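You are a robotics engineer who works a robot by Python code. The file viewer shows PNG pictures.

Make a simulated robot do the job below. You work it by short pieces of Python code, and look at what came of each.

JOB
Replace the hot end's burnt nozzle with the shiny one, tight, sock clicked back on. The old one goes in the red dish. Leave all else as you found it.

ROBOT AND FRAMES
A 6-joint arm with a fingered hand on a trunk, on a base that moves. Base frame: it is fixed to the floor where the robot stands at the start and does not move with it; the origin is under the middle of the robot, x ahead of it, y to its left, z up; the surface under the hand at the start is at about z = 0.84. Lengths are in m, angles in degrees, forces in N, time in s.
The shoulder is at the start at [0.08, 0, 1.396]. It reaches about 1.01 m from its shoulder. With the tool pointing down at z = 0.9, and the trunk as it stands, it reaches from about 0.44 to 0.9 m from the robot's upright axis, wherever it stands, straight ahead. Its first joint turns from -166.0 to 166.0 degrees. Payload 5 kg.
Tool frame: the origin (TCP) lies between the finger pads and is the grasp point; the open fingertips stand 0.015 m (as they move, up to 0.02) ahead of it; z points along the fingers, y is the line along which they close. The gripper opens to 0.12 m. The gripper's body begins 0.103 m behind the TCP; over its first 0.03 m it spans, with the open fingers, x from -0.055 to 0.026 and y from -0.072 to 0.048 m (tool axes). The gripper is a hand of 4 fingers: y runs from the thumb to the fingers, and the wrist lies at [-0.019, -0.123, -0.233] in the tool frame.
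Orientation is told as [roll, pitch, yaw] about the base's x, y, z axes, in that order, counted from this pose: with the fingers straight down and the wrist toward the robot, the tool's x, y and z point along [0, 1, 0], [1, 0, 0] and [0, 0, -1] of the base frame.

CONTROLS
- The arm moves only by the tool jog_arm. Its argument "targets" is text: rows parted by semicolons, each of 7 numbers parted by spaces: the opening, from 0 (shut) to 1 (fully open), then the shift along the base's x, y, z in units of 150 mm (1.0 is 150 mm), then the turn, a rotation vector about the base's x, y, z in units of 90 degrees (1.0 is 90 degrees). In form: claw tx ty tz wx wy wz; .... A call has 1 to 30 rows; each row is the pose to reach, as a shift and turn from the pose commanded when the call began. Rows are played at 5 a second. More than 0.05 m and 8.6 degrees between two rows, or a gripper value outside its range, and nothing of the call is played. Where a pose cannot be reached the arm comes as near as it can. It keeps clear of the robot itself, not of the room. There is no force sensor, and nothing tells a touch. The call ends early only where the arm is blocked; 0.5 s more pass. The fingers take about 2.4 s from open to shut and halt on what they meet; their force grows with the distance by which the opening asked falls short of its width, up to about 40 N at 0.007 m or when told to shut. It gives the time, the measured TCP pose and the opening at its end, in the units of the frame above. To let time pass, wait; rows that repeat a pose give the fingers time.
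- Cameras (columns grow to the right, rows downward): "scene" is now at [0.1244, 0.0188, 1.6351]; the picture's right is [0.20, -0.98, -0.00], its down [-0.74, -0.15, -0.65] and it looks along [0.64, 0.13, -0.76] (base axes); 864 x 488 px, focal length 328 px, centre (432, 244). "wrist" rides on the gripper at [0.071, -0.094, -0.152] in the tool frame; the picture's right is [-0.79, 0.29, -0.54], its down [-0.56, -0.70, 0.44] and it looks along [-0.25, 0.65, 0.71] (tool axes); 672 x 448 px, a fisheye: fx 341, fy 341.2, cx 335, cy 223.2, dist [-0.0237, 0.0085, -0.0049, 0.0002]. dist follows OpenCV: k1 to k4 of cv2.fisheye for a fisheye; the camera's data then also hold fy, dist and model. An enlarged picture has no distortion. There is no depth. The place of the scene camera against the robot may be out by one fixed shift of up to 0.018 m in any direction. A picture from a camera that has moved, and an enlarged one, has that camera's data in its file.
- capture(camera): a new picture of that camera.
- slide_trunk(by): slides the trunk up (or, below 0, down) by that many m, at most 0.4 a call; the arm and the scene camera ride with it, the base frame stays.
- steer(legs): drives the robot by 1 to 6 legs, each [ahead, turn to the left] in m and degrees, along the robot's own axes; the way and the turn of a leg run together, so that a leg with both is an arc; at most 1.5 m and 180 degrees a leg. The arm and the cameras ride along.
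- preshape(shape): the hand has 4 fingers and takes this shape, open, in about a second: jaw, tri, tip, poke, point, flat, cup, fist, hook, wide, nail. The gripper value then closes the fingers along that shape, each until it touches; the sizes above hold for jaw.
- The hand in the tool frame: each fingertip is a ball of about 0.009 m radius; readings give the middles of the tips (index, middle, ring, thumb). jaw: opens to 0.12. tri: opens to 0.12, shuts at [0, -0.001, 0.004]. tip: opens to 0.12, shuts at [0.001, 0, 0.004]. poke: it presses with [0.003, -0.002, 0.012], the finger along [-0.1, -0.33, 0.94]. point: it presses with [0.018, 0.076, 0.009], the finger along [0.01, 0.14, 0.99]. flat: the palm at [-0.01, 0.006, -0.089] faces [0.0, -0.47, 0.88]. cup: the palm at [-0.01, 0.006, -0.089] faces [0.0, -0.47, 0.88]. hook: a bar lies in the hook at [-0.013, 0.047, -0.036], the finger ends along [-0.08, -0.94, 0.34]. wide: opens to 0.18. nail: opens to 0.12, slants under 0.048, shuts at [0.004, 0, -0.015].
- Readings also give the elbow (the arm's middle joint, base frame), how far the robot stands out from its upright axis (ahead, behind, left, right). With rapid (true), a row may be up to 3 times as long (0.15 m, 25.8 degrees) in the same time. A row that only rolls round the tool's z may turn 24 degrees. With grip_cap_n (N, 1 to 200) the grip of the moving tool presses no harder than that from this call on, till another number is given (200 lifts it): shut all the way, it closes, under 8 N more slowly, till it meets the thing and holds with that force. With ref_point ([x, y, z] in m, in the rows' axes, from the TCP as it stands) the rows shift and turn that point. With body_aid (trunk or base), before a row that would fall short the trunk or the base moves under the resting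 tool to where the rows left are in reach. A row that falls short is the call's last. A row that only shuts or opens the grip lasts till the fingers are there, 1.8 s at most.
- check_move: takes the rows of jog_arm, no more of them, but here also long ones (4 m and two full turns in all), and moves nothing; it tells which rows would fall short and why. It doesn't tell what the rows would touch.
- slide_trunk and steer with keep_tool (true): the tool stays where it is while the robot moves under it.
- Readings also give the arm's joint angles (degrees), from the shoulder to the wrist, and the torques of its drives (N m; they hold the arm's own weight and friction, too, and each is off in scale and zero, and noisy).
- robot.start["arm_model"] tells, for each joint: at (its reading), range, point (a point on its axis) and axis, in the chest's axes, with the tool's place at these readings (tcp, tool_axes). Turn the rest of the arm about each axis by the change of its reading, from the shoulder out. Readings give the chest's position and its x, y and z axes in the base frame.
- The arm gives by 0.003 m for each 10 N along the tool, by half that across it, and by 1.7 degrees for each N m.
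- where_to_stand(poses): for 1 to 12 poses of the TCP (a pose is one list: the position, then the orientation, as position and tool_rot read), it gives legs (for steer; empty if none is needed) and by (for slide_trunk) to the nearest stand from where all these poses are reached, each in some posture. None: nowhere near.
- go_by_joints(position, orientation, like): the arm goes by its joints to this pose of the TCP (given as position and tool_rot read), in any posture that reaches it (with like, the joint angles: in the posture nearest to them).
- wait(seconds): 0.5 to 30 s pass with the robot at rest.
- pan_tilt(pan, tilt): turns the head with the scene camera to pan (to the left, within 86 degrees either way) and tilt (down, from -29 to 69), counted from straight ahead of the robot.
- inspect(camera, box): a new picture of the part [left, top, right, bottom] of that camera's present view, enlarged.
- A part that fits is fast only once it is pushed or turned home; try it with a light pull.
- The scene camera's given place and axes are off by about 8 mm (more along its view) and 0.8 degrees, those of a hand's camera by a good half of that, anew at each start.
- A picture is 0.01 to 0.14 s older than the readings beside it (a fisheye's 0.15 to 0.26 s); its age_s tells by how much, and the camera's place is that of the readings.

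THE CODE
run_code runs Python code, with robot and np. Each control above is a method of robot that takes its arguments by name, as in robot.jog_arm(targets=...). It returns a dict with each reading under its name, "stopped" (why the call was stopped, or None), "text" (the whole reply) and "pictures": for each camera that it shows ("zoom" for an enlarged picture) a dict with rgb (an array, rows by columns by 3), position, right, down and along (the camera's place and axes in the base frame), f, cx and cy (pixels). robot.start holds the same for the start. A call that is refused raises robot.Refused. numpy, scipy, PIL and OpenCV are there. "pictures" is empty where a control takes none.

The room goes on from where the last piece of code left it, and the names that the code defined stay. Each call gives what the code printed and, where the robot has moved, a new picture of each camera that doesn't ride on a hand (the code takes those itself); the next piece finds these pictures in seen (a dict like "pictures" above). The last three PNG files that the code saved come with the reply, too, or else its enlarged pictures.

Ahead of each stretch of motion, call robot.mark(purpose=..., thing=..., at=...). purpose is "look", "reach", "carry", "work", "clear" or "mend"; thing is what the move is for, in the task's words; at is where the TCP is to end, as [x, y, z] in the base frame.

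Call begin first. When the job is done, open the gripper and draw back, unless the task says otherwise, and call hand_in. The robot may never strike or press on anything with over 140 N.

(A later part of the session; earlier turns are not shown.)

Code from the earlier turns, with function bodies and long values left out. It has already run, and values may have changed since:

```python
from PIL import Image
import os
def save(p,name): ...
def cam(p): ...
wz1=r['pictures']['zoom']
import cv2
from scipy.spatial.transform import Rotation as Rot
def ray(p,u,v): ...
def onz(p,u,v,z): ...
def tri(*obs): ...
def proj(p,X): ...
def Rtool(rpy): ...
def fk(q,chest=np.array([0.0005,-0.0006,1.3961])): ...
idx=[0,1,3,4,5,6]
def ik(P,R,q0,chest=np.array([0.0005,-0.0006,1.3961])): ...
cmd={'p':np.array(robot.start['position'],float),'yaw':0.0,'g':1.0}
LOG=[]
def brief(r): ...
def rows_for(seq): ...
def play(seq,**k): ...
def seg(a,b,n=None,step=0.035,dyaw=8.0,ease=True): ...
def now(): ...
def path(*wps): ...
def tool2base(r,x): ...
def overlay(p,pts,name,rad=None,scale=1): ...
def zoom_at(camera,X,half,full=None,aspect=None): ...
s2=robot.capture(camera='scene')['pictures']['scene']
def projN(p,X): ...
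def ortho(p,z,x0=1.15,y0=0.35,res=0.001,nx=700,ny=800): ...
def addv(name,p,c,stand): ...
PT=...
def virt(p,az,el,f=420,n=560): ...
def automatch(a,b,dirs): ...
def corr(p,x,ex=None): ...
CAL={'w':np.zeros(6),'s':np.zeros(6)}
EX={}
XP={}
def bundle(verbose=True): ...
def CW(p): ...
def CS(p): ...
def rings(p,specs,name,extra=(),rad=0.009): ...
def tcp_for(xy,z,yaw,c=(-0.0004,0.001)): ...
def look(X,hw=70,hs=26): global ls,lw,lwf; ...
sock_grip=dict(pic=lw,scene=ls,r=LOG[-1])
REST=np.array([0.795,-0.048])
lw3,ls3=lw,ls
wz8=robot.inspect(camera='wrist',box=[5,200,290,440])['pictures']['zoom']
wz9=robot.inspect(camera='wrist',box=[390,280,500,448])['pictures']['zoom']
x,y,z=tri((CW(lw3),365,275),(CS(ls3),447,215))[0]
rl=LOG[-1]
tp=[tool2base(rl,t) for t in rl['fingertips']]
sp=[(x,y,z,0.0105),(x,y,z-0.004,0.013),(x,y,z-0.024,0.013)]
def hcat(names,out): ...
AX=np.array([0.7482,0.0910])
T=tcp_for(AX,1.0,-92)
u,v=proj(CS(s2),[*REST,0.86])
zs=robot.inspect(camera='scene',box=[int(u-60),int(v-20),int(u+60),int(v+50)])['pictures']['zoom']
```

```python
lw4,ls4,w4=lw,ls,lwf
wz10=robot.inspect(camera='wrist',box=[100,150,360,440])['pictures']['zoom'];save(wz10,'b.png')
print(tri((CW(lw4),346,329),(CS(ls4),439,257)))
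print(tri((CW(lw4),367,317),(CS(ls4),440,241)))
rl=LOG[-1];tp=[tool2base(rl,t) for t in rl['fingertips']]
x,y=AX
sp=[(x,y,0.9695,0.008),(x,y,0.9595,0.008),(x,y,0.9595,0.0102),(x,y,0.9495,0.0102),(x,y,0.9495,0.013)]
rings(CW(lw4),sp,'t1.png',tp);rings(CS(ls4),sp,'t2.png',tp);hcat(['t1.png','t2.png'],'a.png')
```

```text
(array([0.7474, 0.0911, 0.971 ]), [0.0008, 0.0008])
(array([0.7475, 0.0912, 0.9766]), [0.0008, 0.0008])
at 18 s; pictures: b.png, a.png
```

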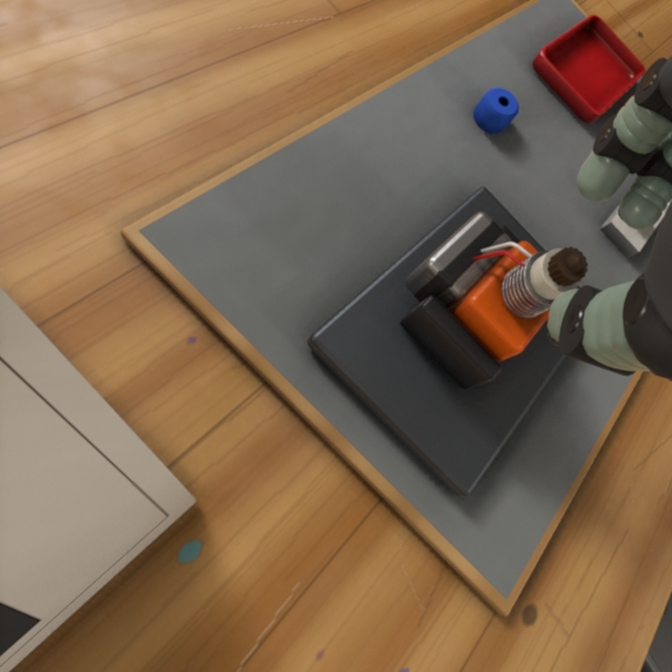

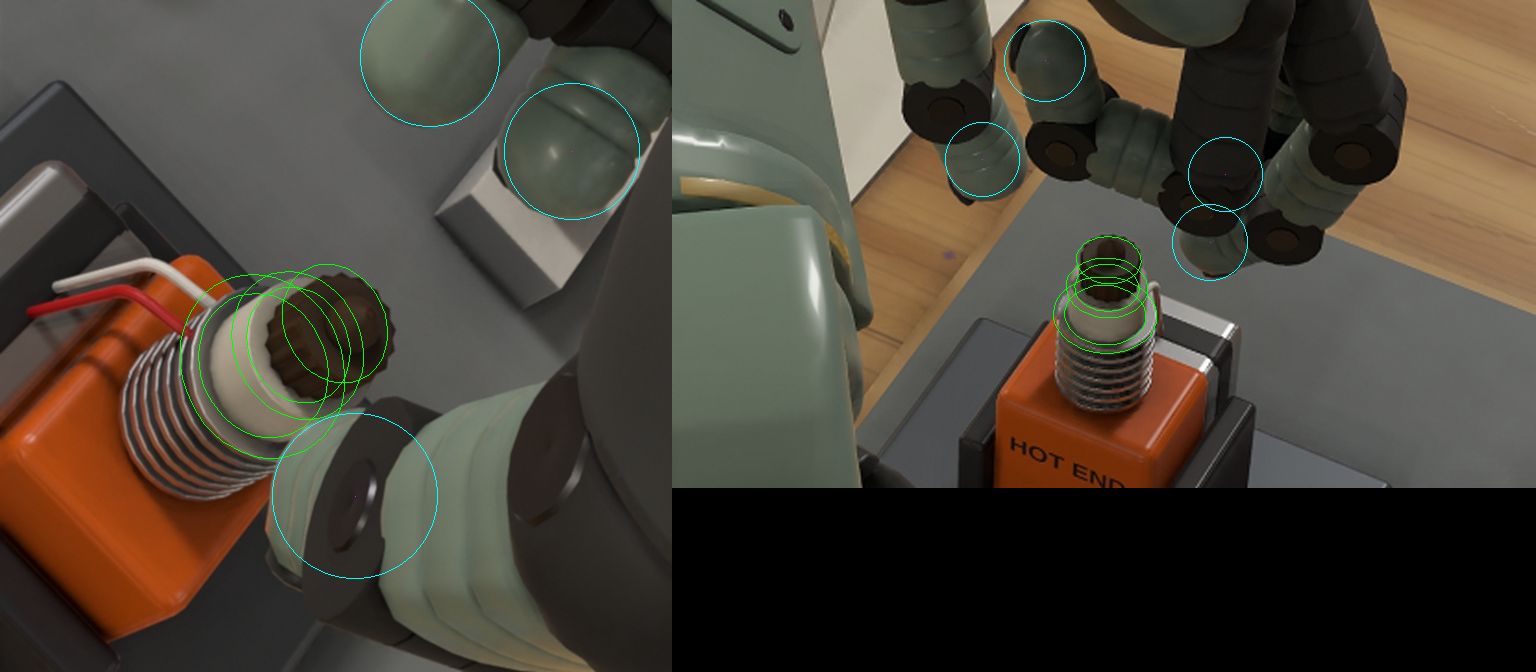

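```python
addv('wz10',wz10,'w',4);addv('lw4',lw4,'w',4);addv('ls4',ls4,'s',-1);addv('zs',zs,'s',-1)
for k,o in dict(matFL=('wz10',140,231),purple=('wz10',192,340),teal=('wz10',190,551),pFL=('wz10',312,342),pFR=('lw4',60,82),pNL=('wz10',467,492),grey=('wz10',530,615)).items(): PT[k].append(o)
PT['head']=[('lw4',346,329),('ls4',439,257)];PT['sockrest']=[('wz10',504,101),('zs',435,122)];PT['wire']=[('lw4',152,264),('ls4',484,287)]
PT['purple'].append(('ls4',276,255));PT['tip'].append(('zs',372,342));PT['hole2'].append(('zs',483,421))
bundle()
for j,rr in enumerate(LOG): print(j,rr['position'])
```

```text
med res 0.14034616687804863
w [-0.0002  0.0042 -0.0199] [ 0.28   -0.6642 -0.2798] sd [0.0007 0.0006 0.001 ] [0.1374 0.124  0.1464]
s [-0.0006  0.0015  0.011 ] [-0.1074 -0.1962  0.0384] sd [0.0022 0.0018 0.0026]
0 [ 0.     -0.      0.0001] [ 0.028  -0.0524  0.0236]
1 [-0.0004  0.     -0.0003] [-0.0346  0.0526  0.0387]
2 [ 0.0002 -0.0002  0.    ] [ 0.0387 -0.0027  0.0277]
3 [-0.0006  0.0001  0.0001] [ 0.0011  0.0799 -0.0479]
4 [ 0.0003 -0.0004  0.0001] [-0.0749 -0.0681 -0.016 ]
sock [0.7482 0.0914 0.9749] [0.0005 0.0005 0.0008] [0.2, 0.6, 0.7, 0.9, 1.4, 0.5]
matFL [0.9097 0.1225 0.8496] [0.0008 0.0007 0.0012] [0.9, 0.3, 0.1, 0.9, 0.4, 0.1, 0.4]
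teal [0.8126 0.2205 0.841 ] [0.0009 0.0007 0.0012] [1.6, 0.5, 0.9, 0.8, 0.1]
purple [0.863  0.1525 0.8403] [0.0007 0.0007 0.0011] [0.8, 0.0, 0.8, 0.2, 0.8, 0.6]
yellow [0.5556 0.047  0.8417] [0.0009 0.001  0.0014] [0.1, 0.8, 1.2]
orange [ 0.5447 -0.0845  0.8412] [0.001  0.0011 0.0014] [0.1, 0.1]
pNL [0.7171 0.1677 0.864 ] [0.0007 0.0006 0.001 ] [0.5, 1.1, 1.8, 2.6, 0.6, 1.3]
pFL [0.8182 0.1351 0.8632] [0.0006 0.0006 0.001 ] [0.7, 0.4, 0.4, 1.4, 0.1, 4.2]
pFR [0.7793 0.0149 0.8639] [0.0005 0.0005 0.001 ] [0.8, 1.0, 1.0, 1.1, 1.0, 0.5, 1.1]
pNR [0.6786 0.0479 0.8629] [0.0006 0.0006 0.001 ] [1.7, 1.2, 1.4, 0.3]
hFL [ 0.6875 -0.0152  0.8647] [0.0006 0.0006 0.0009] [0.5, 0.8, 0.5, 0.5, 0.5]
hNL [ 0.6594 -0.0058  0.8646] [0.0007 0.0006 0.0014] [0.5, 0.6]
hFR [ 0.66   -0.0998  0.8646] [0.0007 0.0007 0.0011] [0.4, 0.5, 0.2]
hNR [ 0.6321 -0.0907  0.8644] [0.0007 0.0008 0.0011] [0.8, 0.9, 0.9]
hole2 [ 0.6523 -0.0765  0.8647] [0.0007 0.0007 0.001 ] [1.1, 1.0, 0.4, 0.8]
tip [ 0.6677 -0.0291  0.8841] [0.0007 0.0006 0.0013] [0.2, 0.2, 0.5]
grey [0.6544 0.2015 0.8415] [0.001  0.0009 0.0015] [1.7, 1.2, 2.2, 1.3]
bTR [0.9581 0.1526 1.1069] [0.0051 0.001  0.0024] [0.2, 0.8]
bfoot [1.001  0.1391 0.8435] [0.0035 0.0011 0.0035] [0.3, 0.3, 0.2, 0.6]
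head [0.7479 0.091  0.971 ] [0.0006 0.0005 0.0008] [0.4, 0.8]
sockrest [ 0.7961 -0.0465  0.8737] [0.001  0.0008 0.0015] [0.1, 0.1]
wire [0.7677 0.0811 0.9414] [0.0005 0.0005 0.0009] [0.2, 0.3]
0 [0.7571, 0.0866, 1.0515]
1 [0.7615, 0.0818, 1.0009]
2 [0.7488, 0.0931, 0.9627]
3 [0.7492, 0.0925, 0.9776]
4 [0.7956, -0.0485, 0.8729]
5 [0.7954, -0.0467, 0.864]
6 [0.7947, -0.0482, 0.9036]
7 [0.7482, 0.0937, 0.9995]
at 18 s; pictures: none, as the robot has not moved
```

```python
AX=np.array([0.7480,0.0912])
N0=np.array([*AX,0.9725])
robot.mark(purpose='reach',thing='burnt nozzle',at=N0.tolist())
r=play(path((0.25,N0+[0,0,0.008],-92,dict(n=2)),(0.2,N0,-92,dict(n=2)),(0.0,N0,-92,dict(n=1))),grip_cap_n=28)
look(np.array([*AX,0.968]),hw=50,hs=20)
```

```text
t 20.4 stop None pos [0.7477, 0.0939, 0.9707] rot [-0.1, -0.2, -92.0] w 0.0122
  tips [[0.0107, 0.0104, 0.0034], [-0.0122, 0.0126, 0.0015], [-0.0329, -0.0074, -0.0745], [0.0011, -0.0122, 0.001]]
  q [-18.4, 52.7, 0.0, 47.8, -37.2, -110.7, 99.9] tau [4.58, 27.78, -1.5, 7.8, -1.52, 0.2, -0.14]
at 20 s; pictures: scene, a.png, b.png
```

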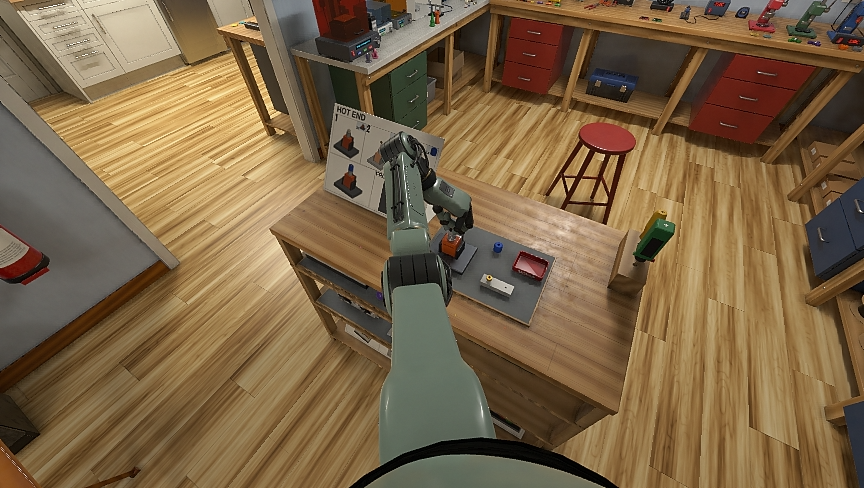

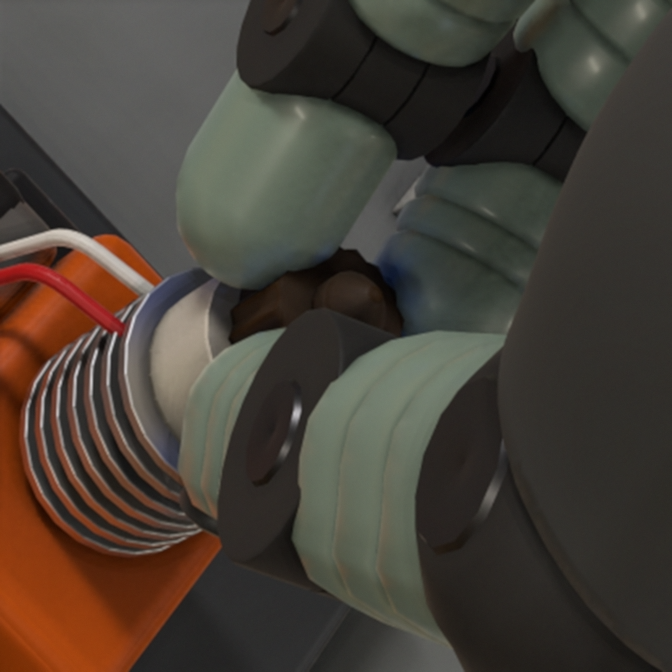

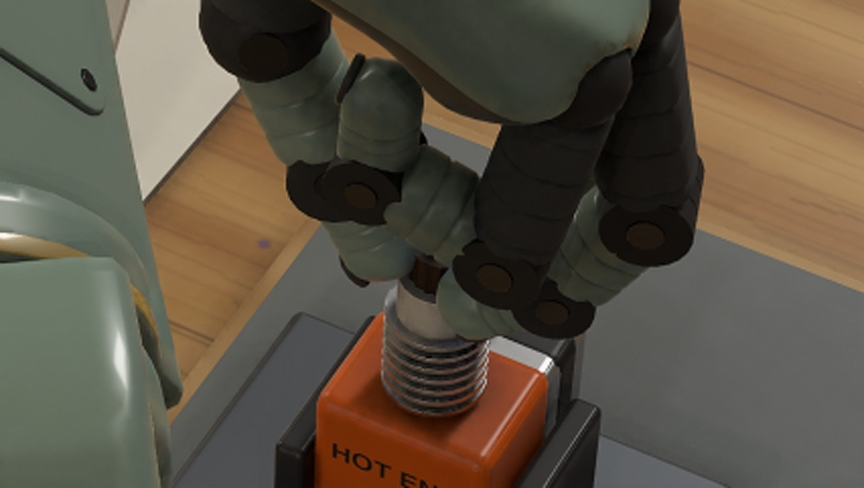

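```python
CN=(-0.0002,0.0028)
def arc(g,y0,y1,z0,z1,step=12.0,c=CN,ax=None):
    ax=AX if ax is None else ax
    n=int(np.ceil(abs(y1-y0)/step))+1
    w=np.ones(n);w[0]=w[-1]=0.5;s=np.cumsum(w)/w.sum()
    return [(g,tcp_for(ax,z0+(z1-z0)*t,y0+(y1-y0)*t,c),y0+(y1-y0)*t) for t in s]
old0=dict(w=lw,s=ls)
seq=arc(0,-92,94,0.9722,0.9728)
print(robot.check_move(targets=rows_for(seq))['text'])
robot.mark(purpose='work',thing='burnt nozzle',at=seq[-1][1].tolist())
try: r=play(seq)
except robot.Refused as e:
    print('refused',e); r=play(arc(0,-92,94,0.9722,0.9728,step=8.4))
look(np.array([*AX,0.968]),hw=50,hs=20)
```

```text
every row is in reach
fingertips at the last pose, as now bent (base frame): [[0.737, 0.098, 0.969], [0.759, 0.102, 0.97], [0.782, 0.084, 1.047], [0.748, 0.077, 0.971]]
t 24.2 stop None pos [0.7464, 0.0884, 0.973] rot [-0.2, 0.0, 93.9] w 0.0008
  tips [[0.0103, 0.011, 0.0056], [-0.0134, -0.0084, -0.0047], [-0.0337, -0.0053, -0.0782], [0.0105, 0.003, -0.0023]]
  q [2.6, 54.3, 0.0, 45.0, 37.5, -101.1, -89.6] tau [0.2, 29.49, -1.43, 9.81, 1.7, 1.7, -0.6]
at 24 s; pictures: scene, a.png, b.png
```

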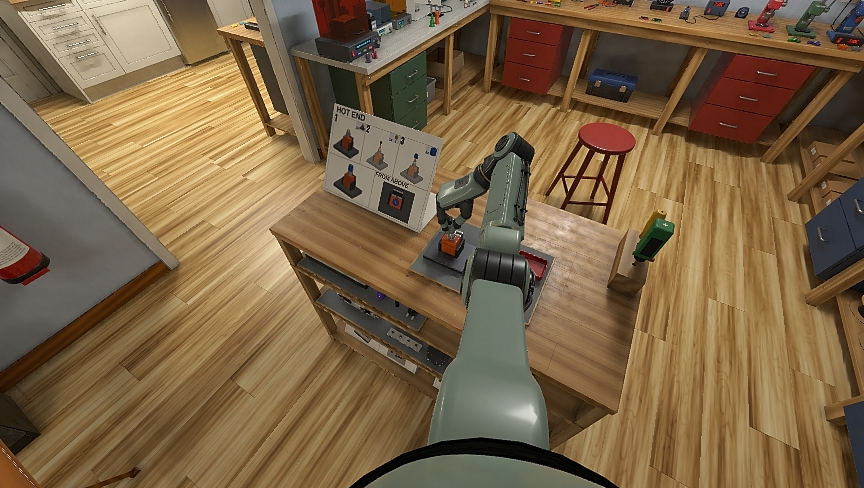

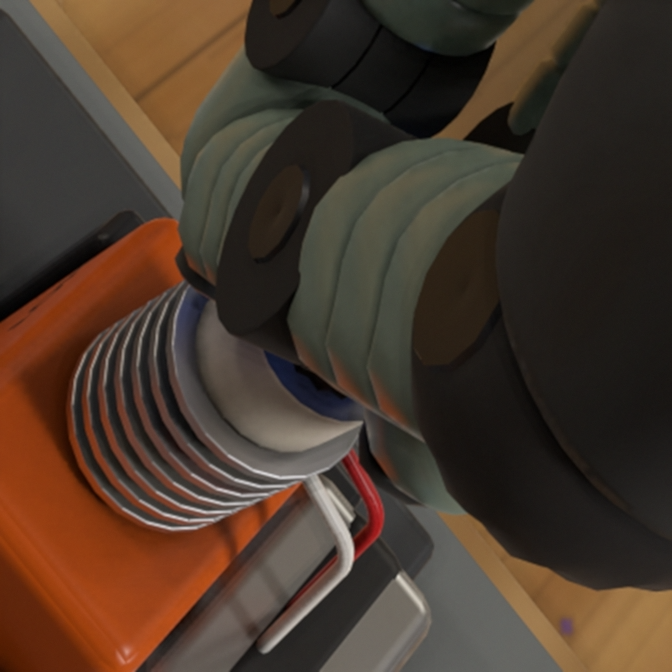

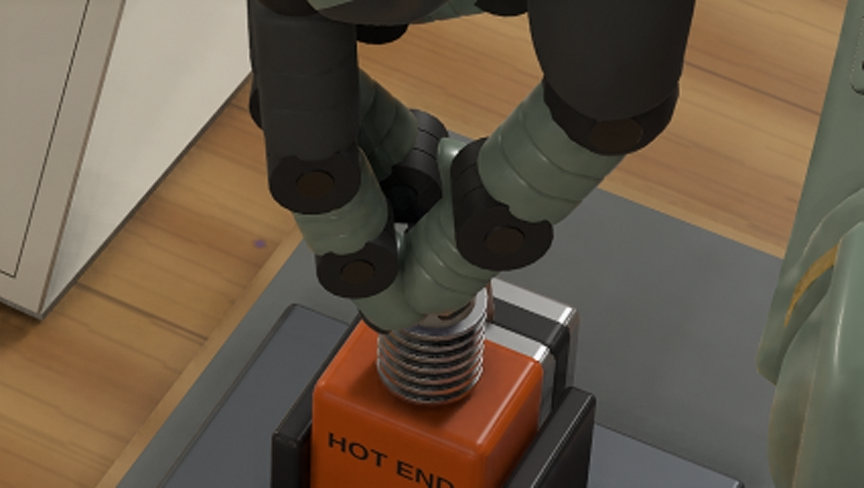

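```python
robot.mark(purpose='mend',thing='burnt nozzle',at=(cmd['p']+[0,0,0.004]).tolist())
r=play(path((0.25,cmd['p']+[0,0,0.004],94,dict(n=4)),(0.25,cmd['p']+[0,0,0.004],94,dict(n=1))))
look(np.array([*AX,0.972]),hw=50,hs=22)
lw5,ls5,w5=lw,ls,lwf
print(cam(ls4));print(cam(ls5))
wz11=robot.inspect(camera='wrist',box=[130,150,400,440])['pictures']['zoom'];save(wz11,'c.png')
```

```text
t 25.8 stop None pos [0.7531, 0.0808, 0.9858] rot [-1.2, -0.3, 93.5] w 0.0354
  tips [[0.0111, 0.0313, 0.0042], [-0.012, 0.0198, 0.0005], [-0.0339, -0.0084, -0.065], [-0.0003, -0.0258, 0.0037]]
  q [3.1, 54.9, 0.0, 45.6, 37.9, -101.4, -89.4] tau [-11.2, 13.54, -1.07, 0.4, 2.8, -1.6, -0.16]
{'position': array([0.1243, 0.0186, 1.6351]), 'right': array([ 0.196 , -0.9806, -0.0002]), 'down': array([-0.7445, -0.1487, -0.6508]), 'along': array([ 0.6382,  0.1277, -0.7592]), 'f': 3639.5, 'cx': 215.7, 'cy': 443.6, 'age_s': 0.053}
{'position': array([0.1225, 0.0151, 1.6355]), 'right': array([ 0.1954, -0.9807, -0.0021]), 'down': array([-0.7438, -0.1468, -0.6521]), 'along': array([ 0.6392,  0.129 , -0.7581]), 'f': 3634.9, 'cx': 210.5, 'cy': 443.4, 'age_s': 0.026}
at 26 s; pictures: scene, a.png, b.png, c.png
```

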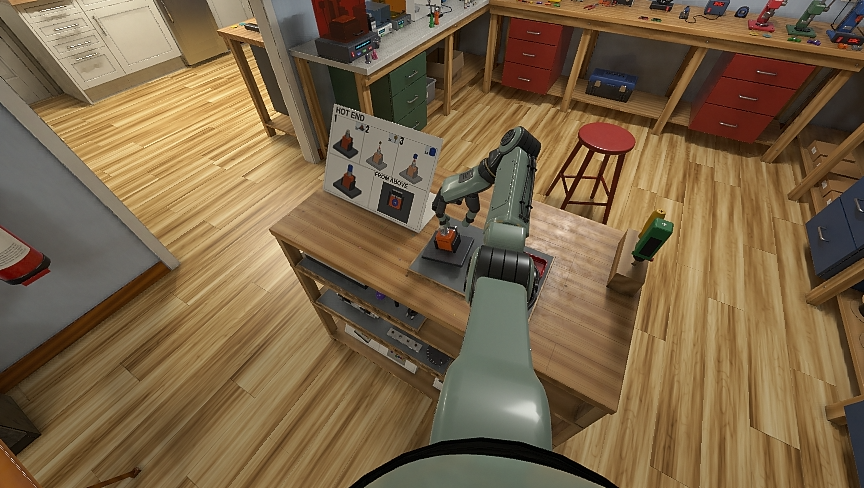

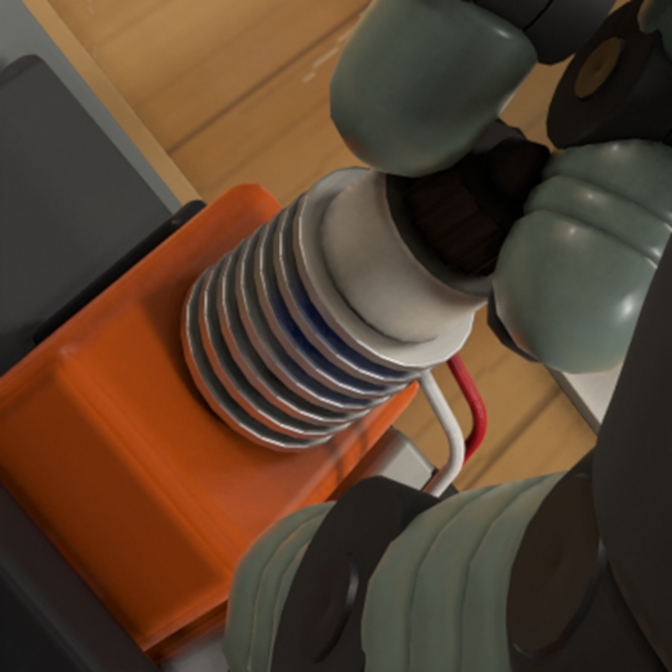

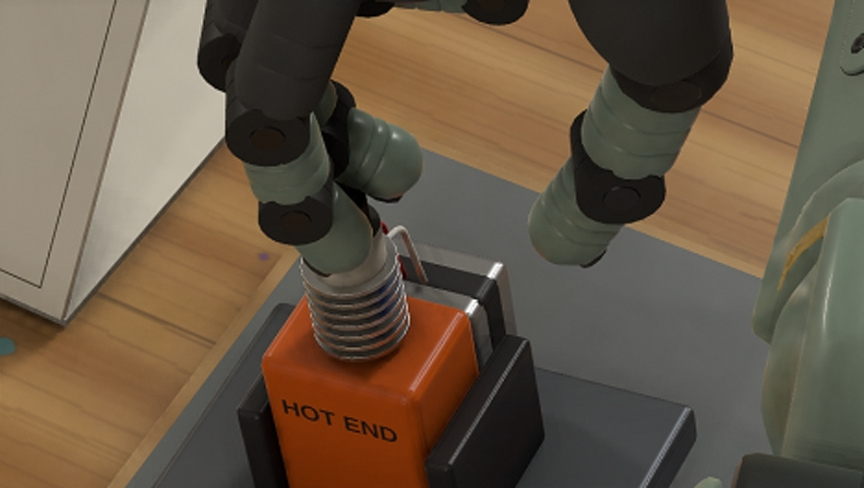

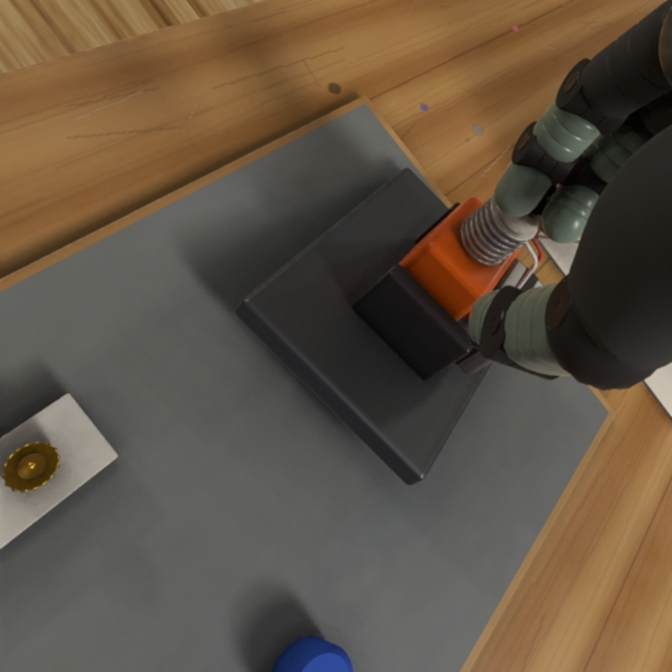

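```python
sf=robot.capture(camera='scene')['pictures']['scene']
z12=robot.inspect(camera='scene',box=[405,205,505,285])['pictures']['zoom'];save(z12,'b.png')
print('FR',tri((CW(wz11),415,479),(CS(ls5),692,407)),XP['pFR'])
rl=LOG[-1];tp=[tool2base(rl,t) for t in rl['fingertips']];print(np.array(tp))
overlay(CW(wz11),[XP[k] for k in ('pFR','pNR','pNL','pFL','matFL','grey','hFL','hNL','tip','head')],'c.png')
def jac(q):
    q=np.array(q,float);p,R,_=fk(q);J=np.zeros((6,7))
    for i in idx:
        d=q.copy();d[i]+=0.01;p2,R2,_=fk(d)
        J[:3,i]=(p2-p)/np.radians(.01);J[3:,i]=Rot.from_matrix(R2@R.T).as_rotvec()/np.radians(.01)
    return J
def force(r,tau0):
    J=jac(r['joint angles']);dt=np.array(r['joint torques'])-np.array(tau0)
    w=np.array([1,1,0,1,2,2,3.])
    return -np.linalg.lstsq((J[:3].T*w[:,None]),dt*w,rcond=None)[0]
print('force on hand',force(LOG[-1],LOG[-2]['joint torques']))
print('cmd',cmd)
```

```text
FR (array([0.7913, 0.0242, 0.885 ]), [0.0044, 0.0044]) [0.7793 0.0149 0.8639]
[[0.7402 0.1114 0.9815]
 [0.7639 0.1013 0.9857]
 [0.7861 0.0741 1.0515]
 [0.7551 0.0551 0.982 ]]
force on hand [ 14.4253 -14.2939  15.8603]
cmd {'p': array([0.748 , 0.0884, 0.9768]), 'yaw': 94.0, 'g': 0.25}
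at 26 s; pictures: b.png, c.png
```

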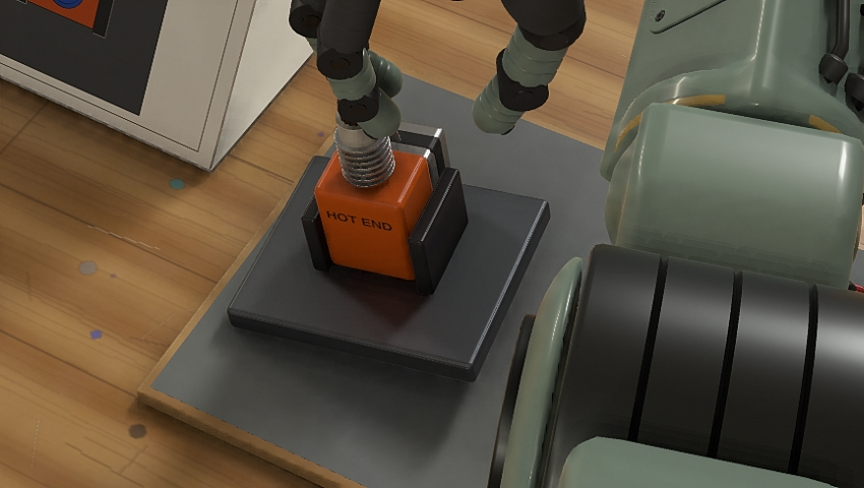

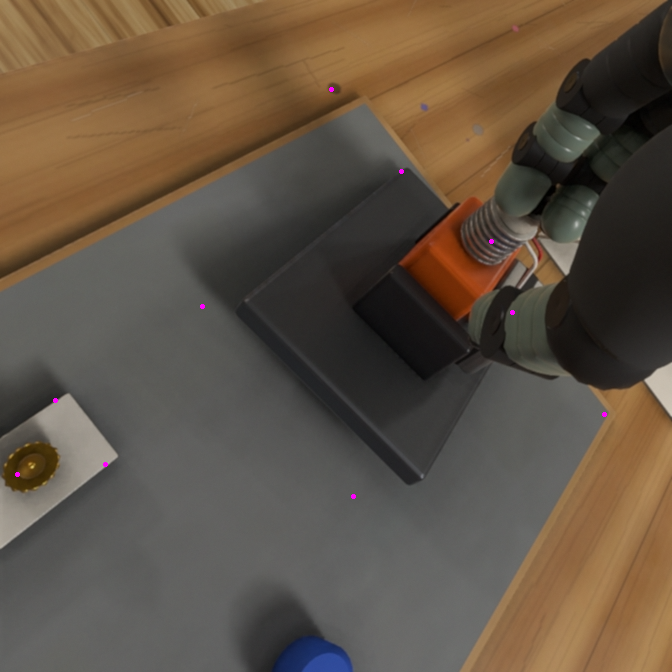

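```python
robot.mark(purpose='mend',thing='hot end',at=[0.746,0.041,0.977])
r=play(path((0.25,[0.746,0.041,0.9765],94,dict(n=18))))
look(np.array([*AX,0.972]),hw=50,hs=22)
z12=robot.inspect(camera='scene',box=[405,205,505,285])['pictures']['zoom'];save(z12,'c.png')
print(r['robot x, y, heading'],r['chest position'],cam(z12))
```

```text
t 30.5 stop None pos [0.7463, 0.0404, 0.9759] rot [-0.1, -0.1, 94.0] w 0.0306
  tips [[0.0099, 0.024, 0.0037], [-0.0087, 0.0264, 0.006], [-0.0339, -0.0084, -0.065], [-0.0003, -0.0258, 0.0037]]
  q [6.6, 55.3, 0.0, 43.3, 37.5, -103.2, -93.3] tau [0.34, 29.24, -1.21, 9.01, 1.44, -0.11, -0.32]
[0.0039, 0.0027, 0.1] [-0.0002, -0.0016, 1.3955] {'position': array([0.1248, 0.0187, 1.635 ]), 'right': array([ 0.1963, -0.9805, -0.0002]), 'down': array([-0.7447, -0.1489, -0.6505]), 'along': array([ 0.6379,  0.1278, -0.7595]), 'f': 2001.7, 'cx': 291.7, 'cy': 237.9, 'age_s': 0.037}
at 31 s; pictures: scene, a.png, b.png, c.png
```

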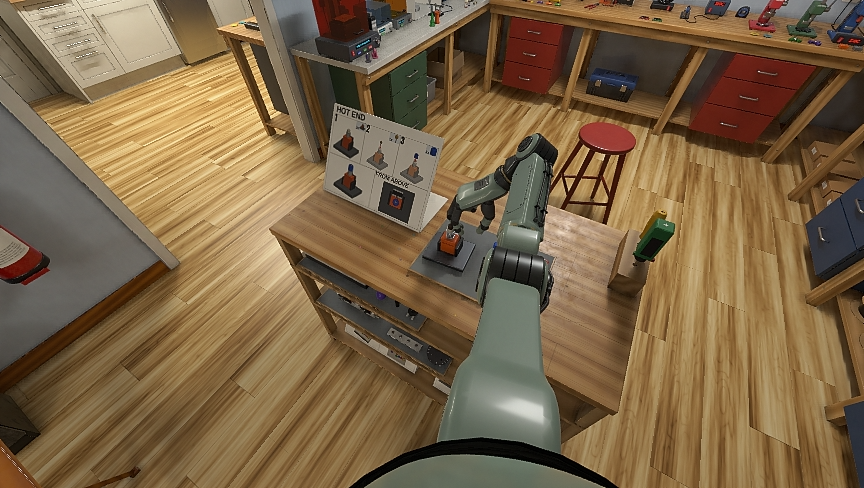

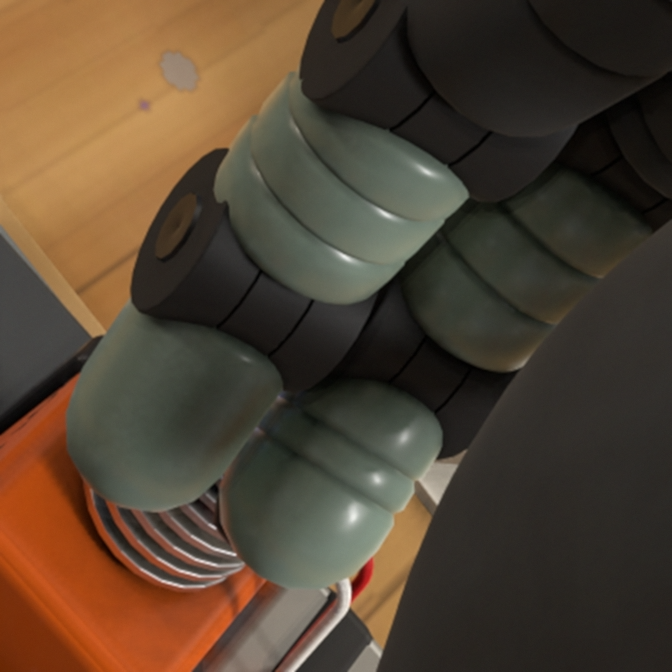

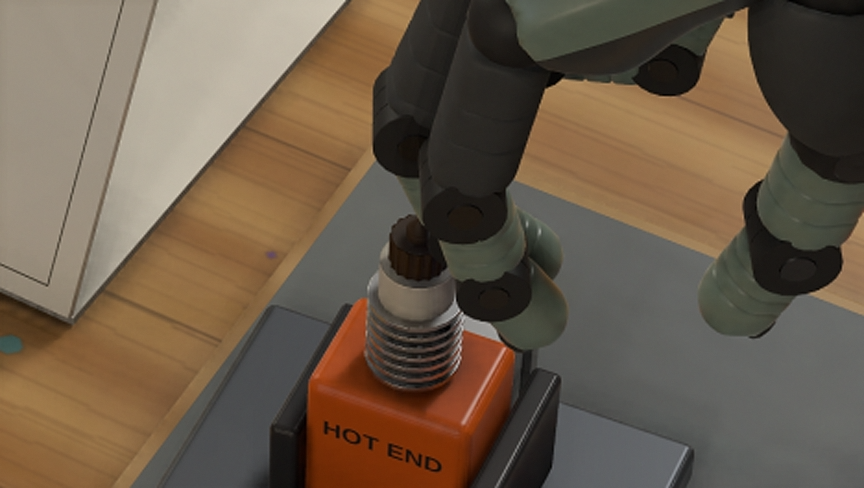

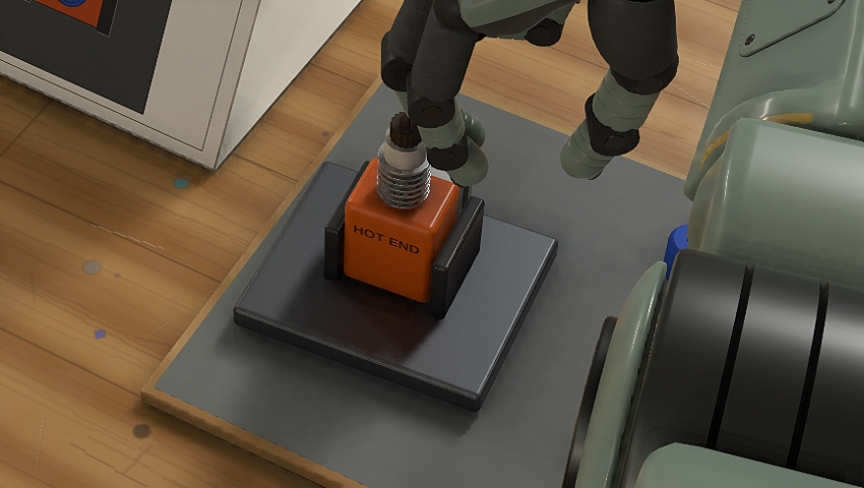

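```python
ls6=ls;lw6=lw
wz13=robot.inspect(camera='wrist',box=[130,110,400,400])['pictures']['zoom'];save(wz13,'c.png')
for k,(u,v) in dict(pNL=(235,309),pNR=(477,399),pFR=(557,240),pFL=(326,161)).items(): print(k,onz(CS(z12),u,v,XP[k][2]),XP[k])
for k,(u,v) in dict(teal=(181,183),grey=(141,431)).items(): print(k,onz(CS(z12),u,v,XP[k][2]),XP[k])
print('purple',onz(CS(ls6),272,255,XP['purple'][2]),XP['purple'])
def crop(p,cx,cy,h,s):
    a=np.asarray(p['rgb']).astype(np.float32)[cy-h:cy+h,cx-h:cx+h]
    a=(255*(a/255)**0.6).astype(np.uint8)
    return cv2.resize(a,None,fx=s,fy=s,interpolation=cv2.INTER_CUBIC)
Image.fromarray(np.hstack([crop(ls4,436,305,85,4),crop(ls6,415,285,85,4)])).save('a.png')
```

```text
pNL [0.7173 0.1696 0.864 ] [0.7171 0.1677 0.864 ]
pNR [0.6878 0.047  0.8629] [0.6786 0.0479 0.8629]
pFR [0.7917 0.0213 0.8639] [0.7793 0.0149 0.8639]
pFL [0.8226 0.1447 0.8632] [0.8182 0.1351 0.8632]
teal [0.8123 0.2204 0.841 ] [0.8126 0.2205 0.841 ]
grey [0.6535 0.2019 0.8415] [0.6544 0.2015 0.8415]
purple [0.8627 0.1523 0.8403] [0.863  0.1525 0.8403]
at 31 s; pictures: c.png, a.png
```

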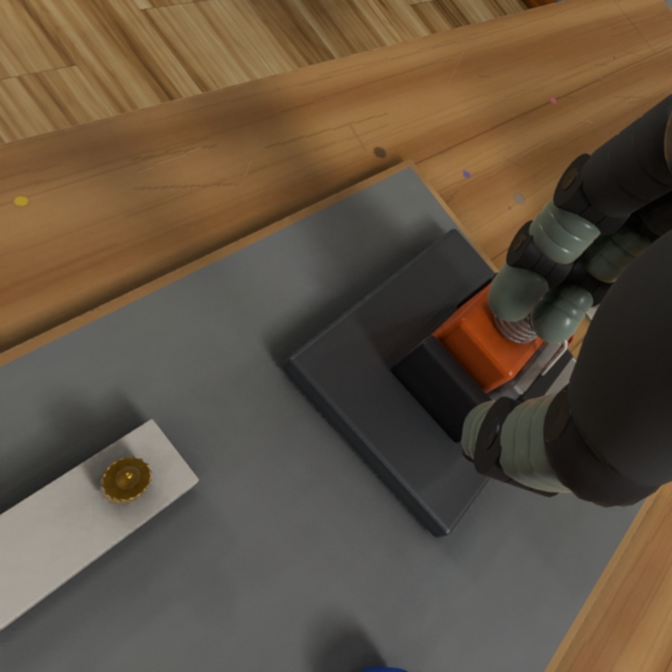

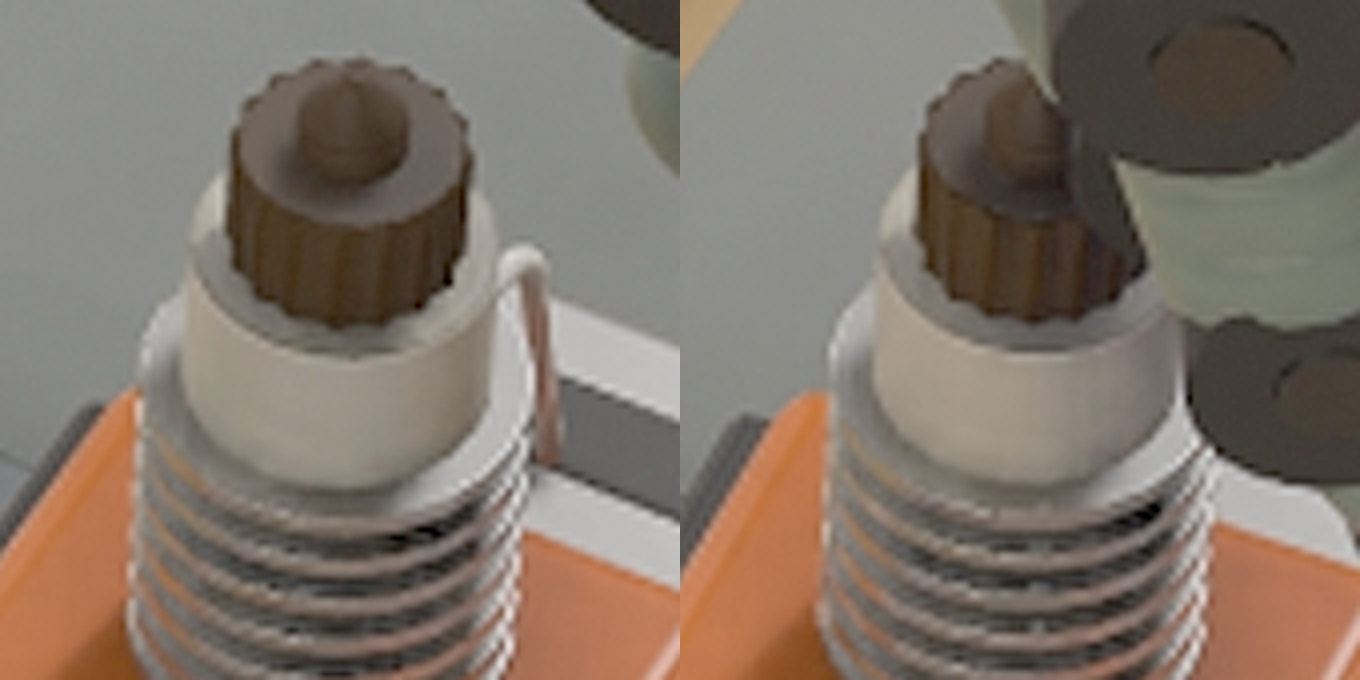

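```python
AX=np.array([0.7548,0.0955])
robot.mark(purpose='mend',thing='burnt nozzle',at=[*AX,0.995])
r=play(path((0.3,[0.747,0.043,0.992],94,dict(n=2)),(0.4,[0.751,0.068,1.008],90,dict(n=1)),(0.5,[*AX,1.008],84,dict(n=1))))
r=robot.preshape(shape='tip');brief(r);cmd['g']=1.0
robot.mark(purpose='reach',thing='burnt nozzle',at=[*AX,0.995])
seq=path((0.3,[*AX,1.008],-84,dict(n=9)),(0.28,[*AX,0.995],-92,dict(n=2)))
r=play(seq)
look(np.array([*AX,0.975]),hw=55,hs=22)
lw7,ls7,w7=lw,ls,lwf
wz14=robot.inspect(camera='wrist',box=[100,150,360,440])['pictures']['zoom'];save(wz14,'c.png')
```

```text
t 31.8 stop None pos [0.7564, 0.097, 1.0066] rot [0.0, 0.3, 83.9] w 0.0545
  tips [[0.0112, 0.0383, 0.0049], [-0.0115, 0.0383, 0.0051], [-0.0339, -0.0084, -0.065], [-0.0003, -0.0387, 0.0032]]
  q [2.2, 52.3, 0.0, 54.9, 37.4, -101.4, -76.4] tau [1.47, 27.66, -1.31, 9.8, 1.57, 0.49, -0.38]
t 32.7 stop None pos [0.7562, 0.0969, 1.0062] rot [-0.1, 0.2, 83.9] w 0.1154
  tips [[0.0006, 0.0682, 0.0029], [-0.012, -0.0046, -0.0497], [-0.0339, -0.0084, -0.065], [0.0, -0.0687, 0.0038]]
  q [2.3, 52.2, 0.0, 54.9, 37.6, -101.3, -76.6] tau [0.85, 28.22, -1.76, 9.16, 1.53, 0.45, -0.39]
t 35.6 stop None pos [0.7547, 0.0966, 0.9941] rot [-0.1, 0.2, -92.1] w 0.031
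  tips [[0.0009, 0.0182, 0.0034], [-0.0105, -0.0042, -0.0572], [-0.033, -0.0081, -0.067], [0.0014, -0.0193, 0.0013]]
  q [-18.4, 54.8, 0.0, 47.6, -37.3, -112.2, 99.0] tau [1.33, 28.56, -1.81, 8.86, -0.83, -0.05, -0.39]
at 36 s; pictures: scene, a.png, b.png, c.png
```

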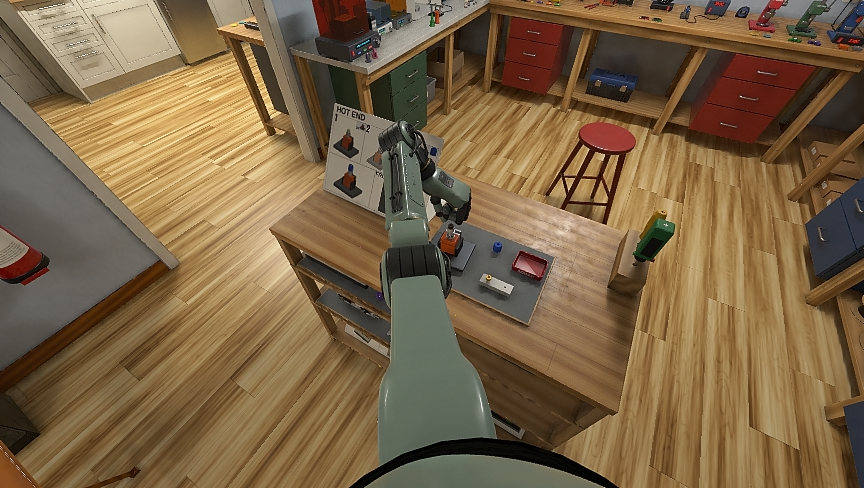

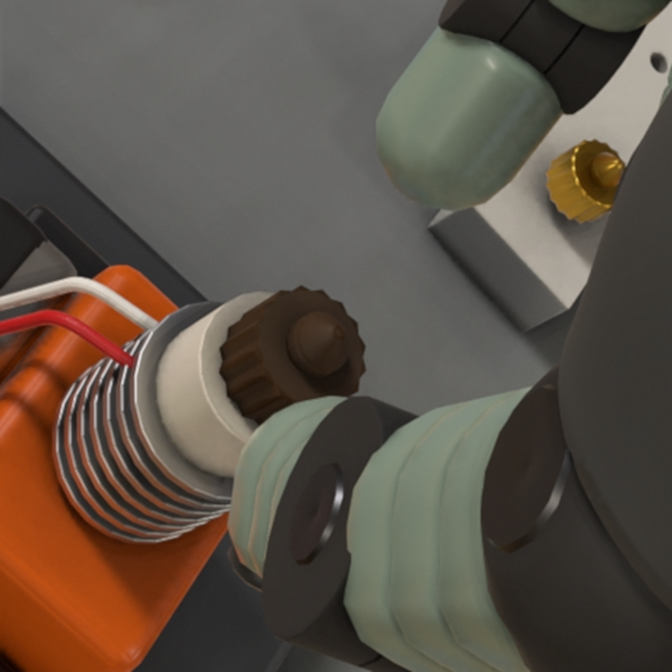

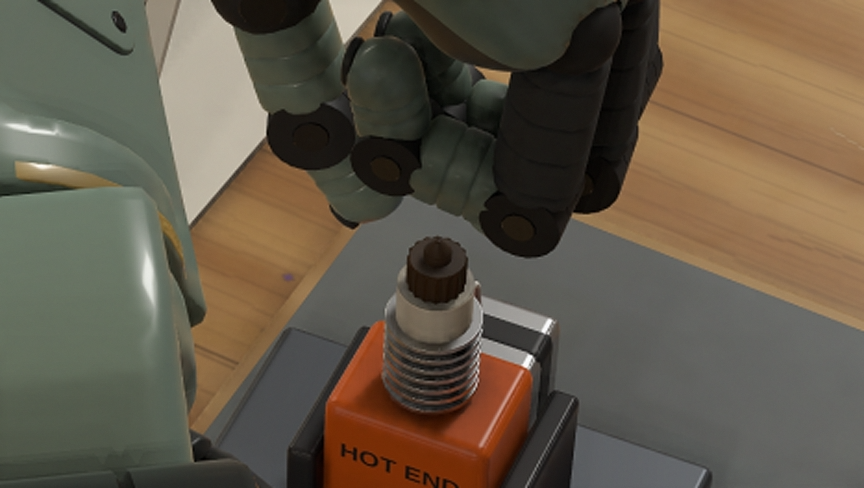

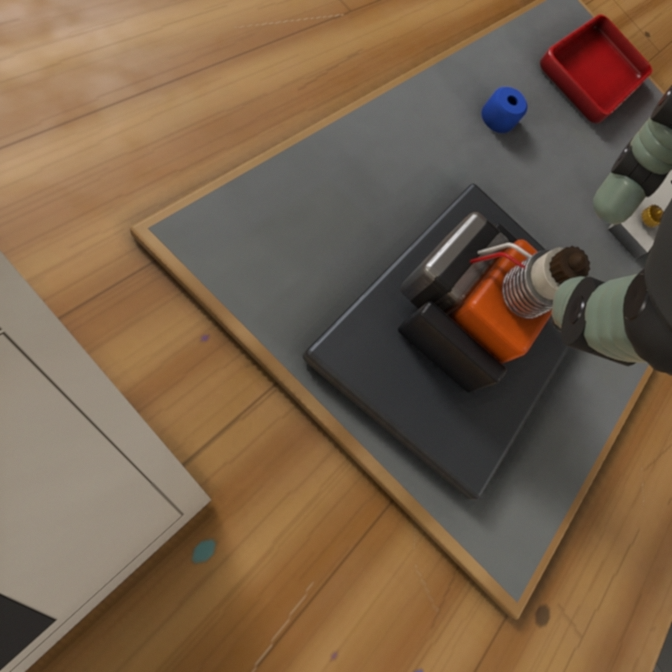

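```python
addv('wz13',wz13,'w',5);addv('wz14',wz14,'w',6);addv('lw7',lw7,'w',6);addv('ls7',ls7,'s',-1);addv('z12',z12,'s',-1)
for k,o in [('yellow',('wz13',21,202)),('grey',('wz13',379,152)),('hNL',('wz13',152,420)),('hFL',('wz13',198,481)),('tip',('wz13',129,475)),
  ('matFL',('wz14',149,228)),('purple',('wz14',205,338)),('teal',('wz14',204,551)),('grey',('wz14',542,615)),('sockrest',('wz14',512,99)),('hole2',('lw7',659,62)),('tip',('lw7',616,166)),('purple',('ls7',288,277))]: PT[k].append(o)
PT['head2']=[('lw7',312,347),('ls7',437,259)]
PT['qNR']=[('wz13',292,360),('z12',477,399)];PT['qNL']=[('wz13',453,230),('z12',235,309),('wz14',479,494)];PT['qFR']=[('wz13',447,531),('z12',557,240),('wz14',474,185)]
bundle()
x,y,z=XP['head2'];rl=LOG[-1];tp=[tool2base(rl,t) for t in rl['fingertips']]
sp=[(x,y,z,0.008),(x,y,z-0.01,0.008),(x,y,z-0.01,0.0102),(x,y,z-0.02,0.0102)]
rings(corr(lw7,CAL['w'],EX[6]),sp,'t1.png',tp);rings(CS(ls7),sp,'t2.png',tp);hcat(['t1.png','t2.png'],'a.png')
```

```text
med res 0.15089227774767877
w [-0.0008  0.0045 -0.0213] [ 0.4656 -0.4944 -0.1347] sd [0.0006 0.0006 0.0009] [0.1233 0.1153 0.1356]
s [-0.002   0.0056  0.0108] [ 0.1683 -0.151   0.0884] sd [0.0022 0.0016 0.0025]
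0 [-0.0001 -0.     -0.0003] [ 0.0102 -0.0207  0.0333]
1 [-0.0002  0.0001 -0.0004] [-0.0347  0.0705  0.0593]
2 [ 0.0002 -0.0001  0.    ] [ 0.1459 -0.0152 -0.0051]
3 [-0.0004  0.      0.0001] [ 0.0223  0.0266 -0.0505]
4 [ 0.0003 -0.      0.    ] [ 0.0289 -0.0745 -0.0107]
5 [-0.0001 -0.0004  0.0002] [-0.01    0.0089 -0.0641]
6 [-0.0003 -0.0005  0.0005] [-0.2546  0.1067  0.062 ]
sock [0.7484 0.0921 0.9749] [0.0004 0.0004 0.0008] [0.7, 0.1, 0.5, 0.8, 1.4, 0.2]
matFL [0.9108 0.1231 0.8501] [0.0007 0.0006 0.0011] [1.0, 0.5, 0.9, 0.9, 0.3, 0.2, 1.0, 2.5]
teal [0.8136 0.2212 0.8416] [0.0007 0.0006 0.0012] [1.6, 0.3, 0.8, 0.8, 0.2, 0.2]
purple [0.8638 0.1531 0.8411] [0.0006 0.0006 0.001 ] [1.2, 0.2, 0.9, 0.3, 0.5, 0.5, 0.8, 0.1]
yellow [0.5557 0.0473 0.8407] [0.0008 0.0008 0.0013] [0.6, 1.2, 1.2, 1.9]
orange [ 0.5446 -0.0837  0.8412] [0.0009 0.001  0.0013] [0.3, 0.4]
pNL [0.7177 0.1686 0.864 ] [0.0006 0.0005 0.001 ] [0.8, 1.5, 1.6, 2.9, 0.3, 1.5]
pFL [0.819  0.1358 0.8637] [0.0005 0.0005 0.001 ] [0.9, 0.4, 0.5, 1.2, 0.1, 4.1]
pFR [0.7798 0.0155 0.8643] [0.0004 0.0004 0.0009] [0.8, 1.1, 1.1, 0.8, 0.8, 0.8, 1.6]
pNR [0.679  0.0488 0.8627] [0.0005 0.0005 0.0009] [1.9, 0.8, 1.7, 0.4]
hFL [ 0.6878 -0.0144  0.8646] [0.0004 0.0004 0.0009] [0.3, 1.1, 0.6, 0.4, 0.4, 1.6]
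hNL [ 0.6599 -0.005   0.8642] [0.0005 0.0005 0.0012] [0.4, 1.0, 1.6]
hFR [ 0.6602 -0.0992  0.8647] [0.0006 0.0007 0.001 ] [0.3, 0.8, 0.0]
hNR [ 0.6323 -0.09    0.8644] [0.0006 0.0007 0.001 ] [0.7, 0.9, 0.9]
hole2 [ 0.6525 -0.0758  0.8646] [0.0006 0.0006 0.001 ] [1.0, 0.9, 0.5, 0.7, 0.9]
tip [ 0.6682 -0.0281  0.8831] [0.0005 0.0005 0.0009] [1.1, 1.3, 1.4, 1.5, 3.7]
grey [0.6548 0.2025 0.8409] [0.0008 0.0007 0.0012] [1.9, 1.1, 1.6, 1.2, 1.6, 0.2]
bTR [0.9574 0.153  1.1086] [0.005  0.0009 0.0023] [0.1, 0.4]
bfoot [1.0025 0.1397 0.8444] [0.0035 0.001  0.0035] [0.3, 0.4, 0.2, 0.8]
head [0.7483 0.0917 0.9708] [0.0005 0.0004 0.0008] [0.5, 1.0]
sockrest [ 0.7972 -0.0462  0.8734] [0.0008 0.0007 0.0013] [1.2, 0.4, 1.2]
wire [0.7682 0.0817 0.9413] [0.0004 0.0004 0.0008] [0.2, 0.3]
head2 [0.755  0.0956 0.971 ] [0.0004 0.0004 0.0008] [0.7, 2.0]
qNR [0.6889 0.0478 0.8619] [0.0008 0.0007 0.0016] [0.2, 0.2]
qNL [0.7181 0.1693 0.8636] [0.0007 0.0007 0.0012] [1.2, 2.3, 0.8]
qFR [0.7915 0.0221 0.8642] [0.0007 0.0006 0.0013] [0.9, 1.2, 0.7]
at 36 s; pictures: a.png
```

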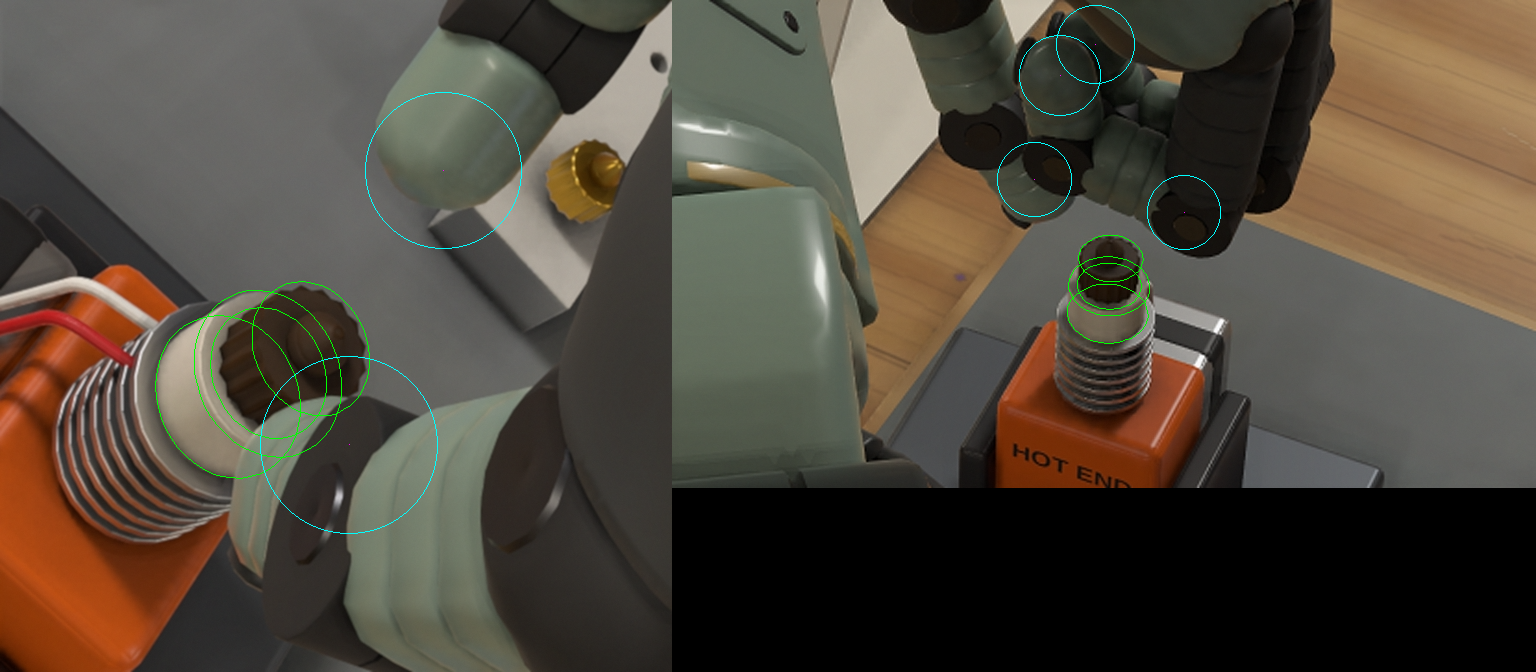

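```python
AX=np.array([0.7550,0.0957]);CN=(0.0007,0.0)
N0=tcp_for(AX,0.9708,-92,CN)
robot.mark(purpose='reach',thing='burnt nozzle',at=N0.tolist())
r=play(path((0.26,N0+[0,0,0.006],-92,dict(n=2)),(0.24,N0,-92,dict(n=2)),(0.0,N0,-92,dict(n=1))),grip_cap_n=28)
look(np.array([*AX,0.968]),hw=40,hs=20)
print(force(LOG[-1],LOG[-2]['joint torques']))
rr=robot.capture(camera='wrist');print({k:v for k,v in rr.items() if k not in('pictures','text')})
```

```text
t 38.0 stop None pos [0.7549, 0.0972, 0.9713] rot [-0.1, 0.3, -92.0] w 0.0114
  tips [[0.0021, 0.0152, 0.0047], [-0.0104, -0.0042, -0.059], [-0.0326, -0.0076, -0.0682], [0.0005, -0.014, 0.0036]]
  q [-18.4, 54.5, 0.0, 44.3, -36.5, -109.2, 101.2] tau [0.59, 27.57, -1.71, 7.9, -0.41, 0.04, -0.35]
[-0.1206 -1.003   1.9905]
{'stopped': None, 'taken': ''}
at 38 s; pictures: scene, a.png, b.png
```

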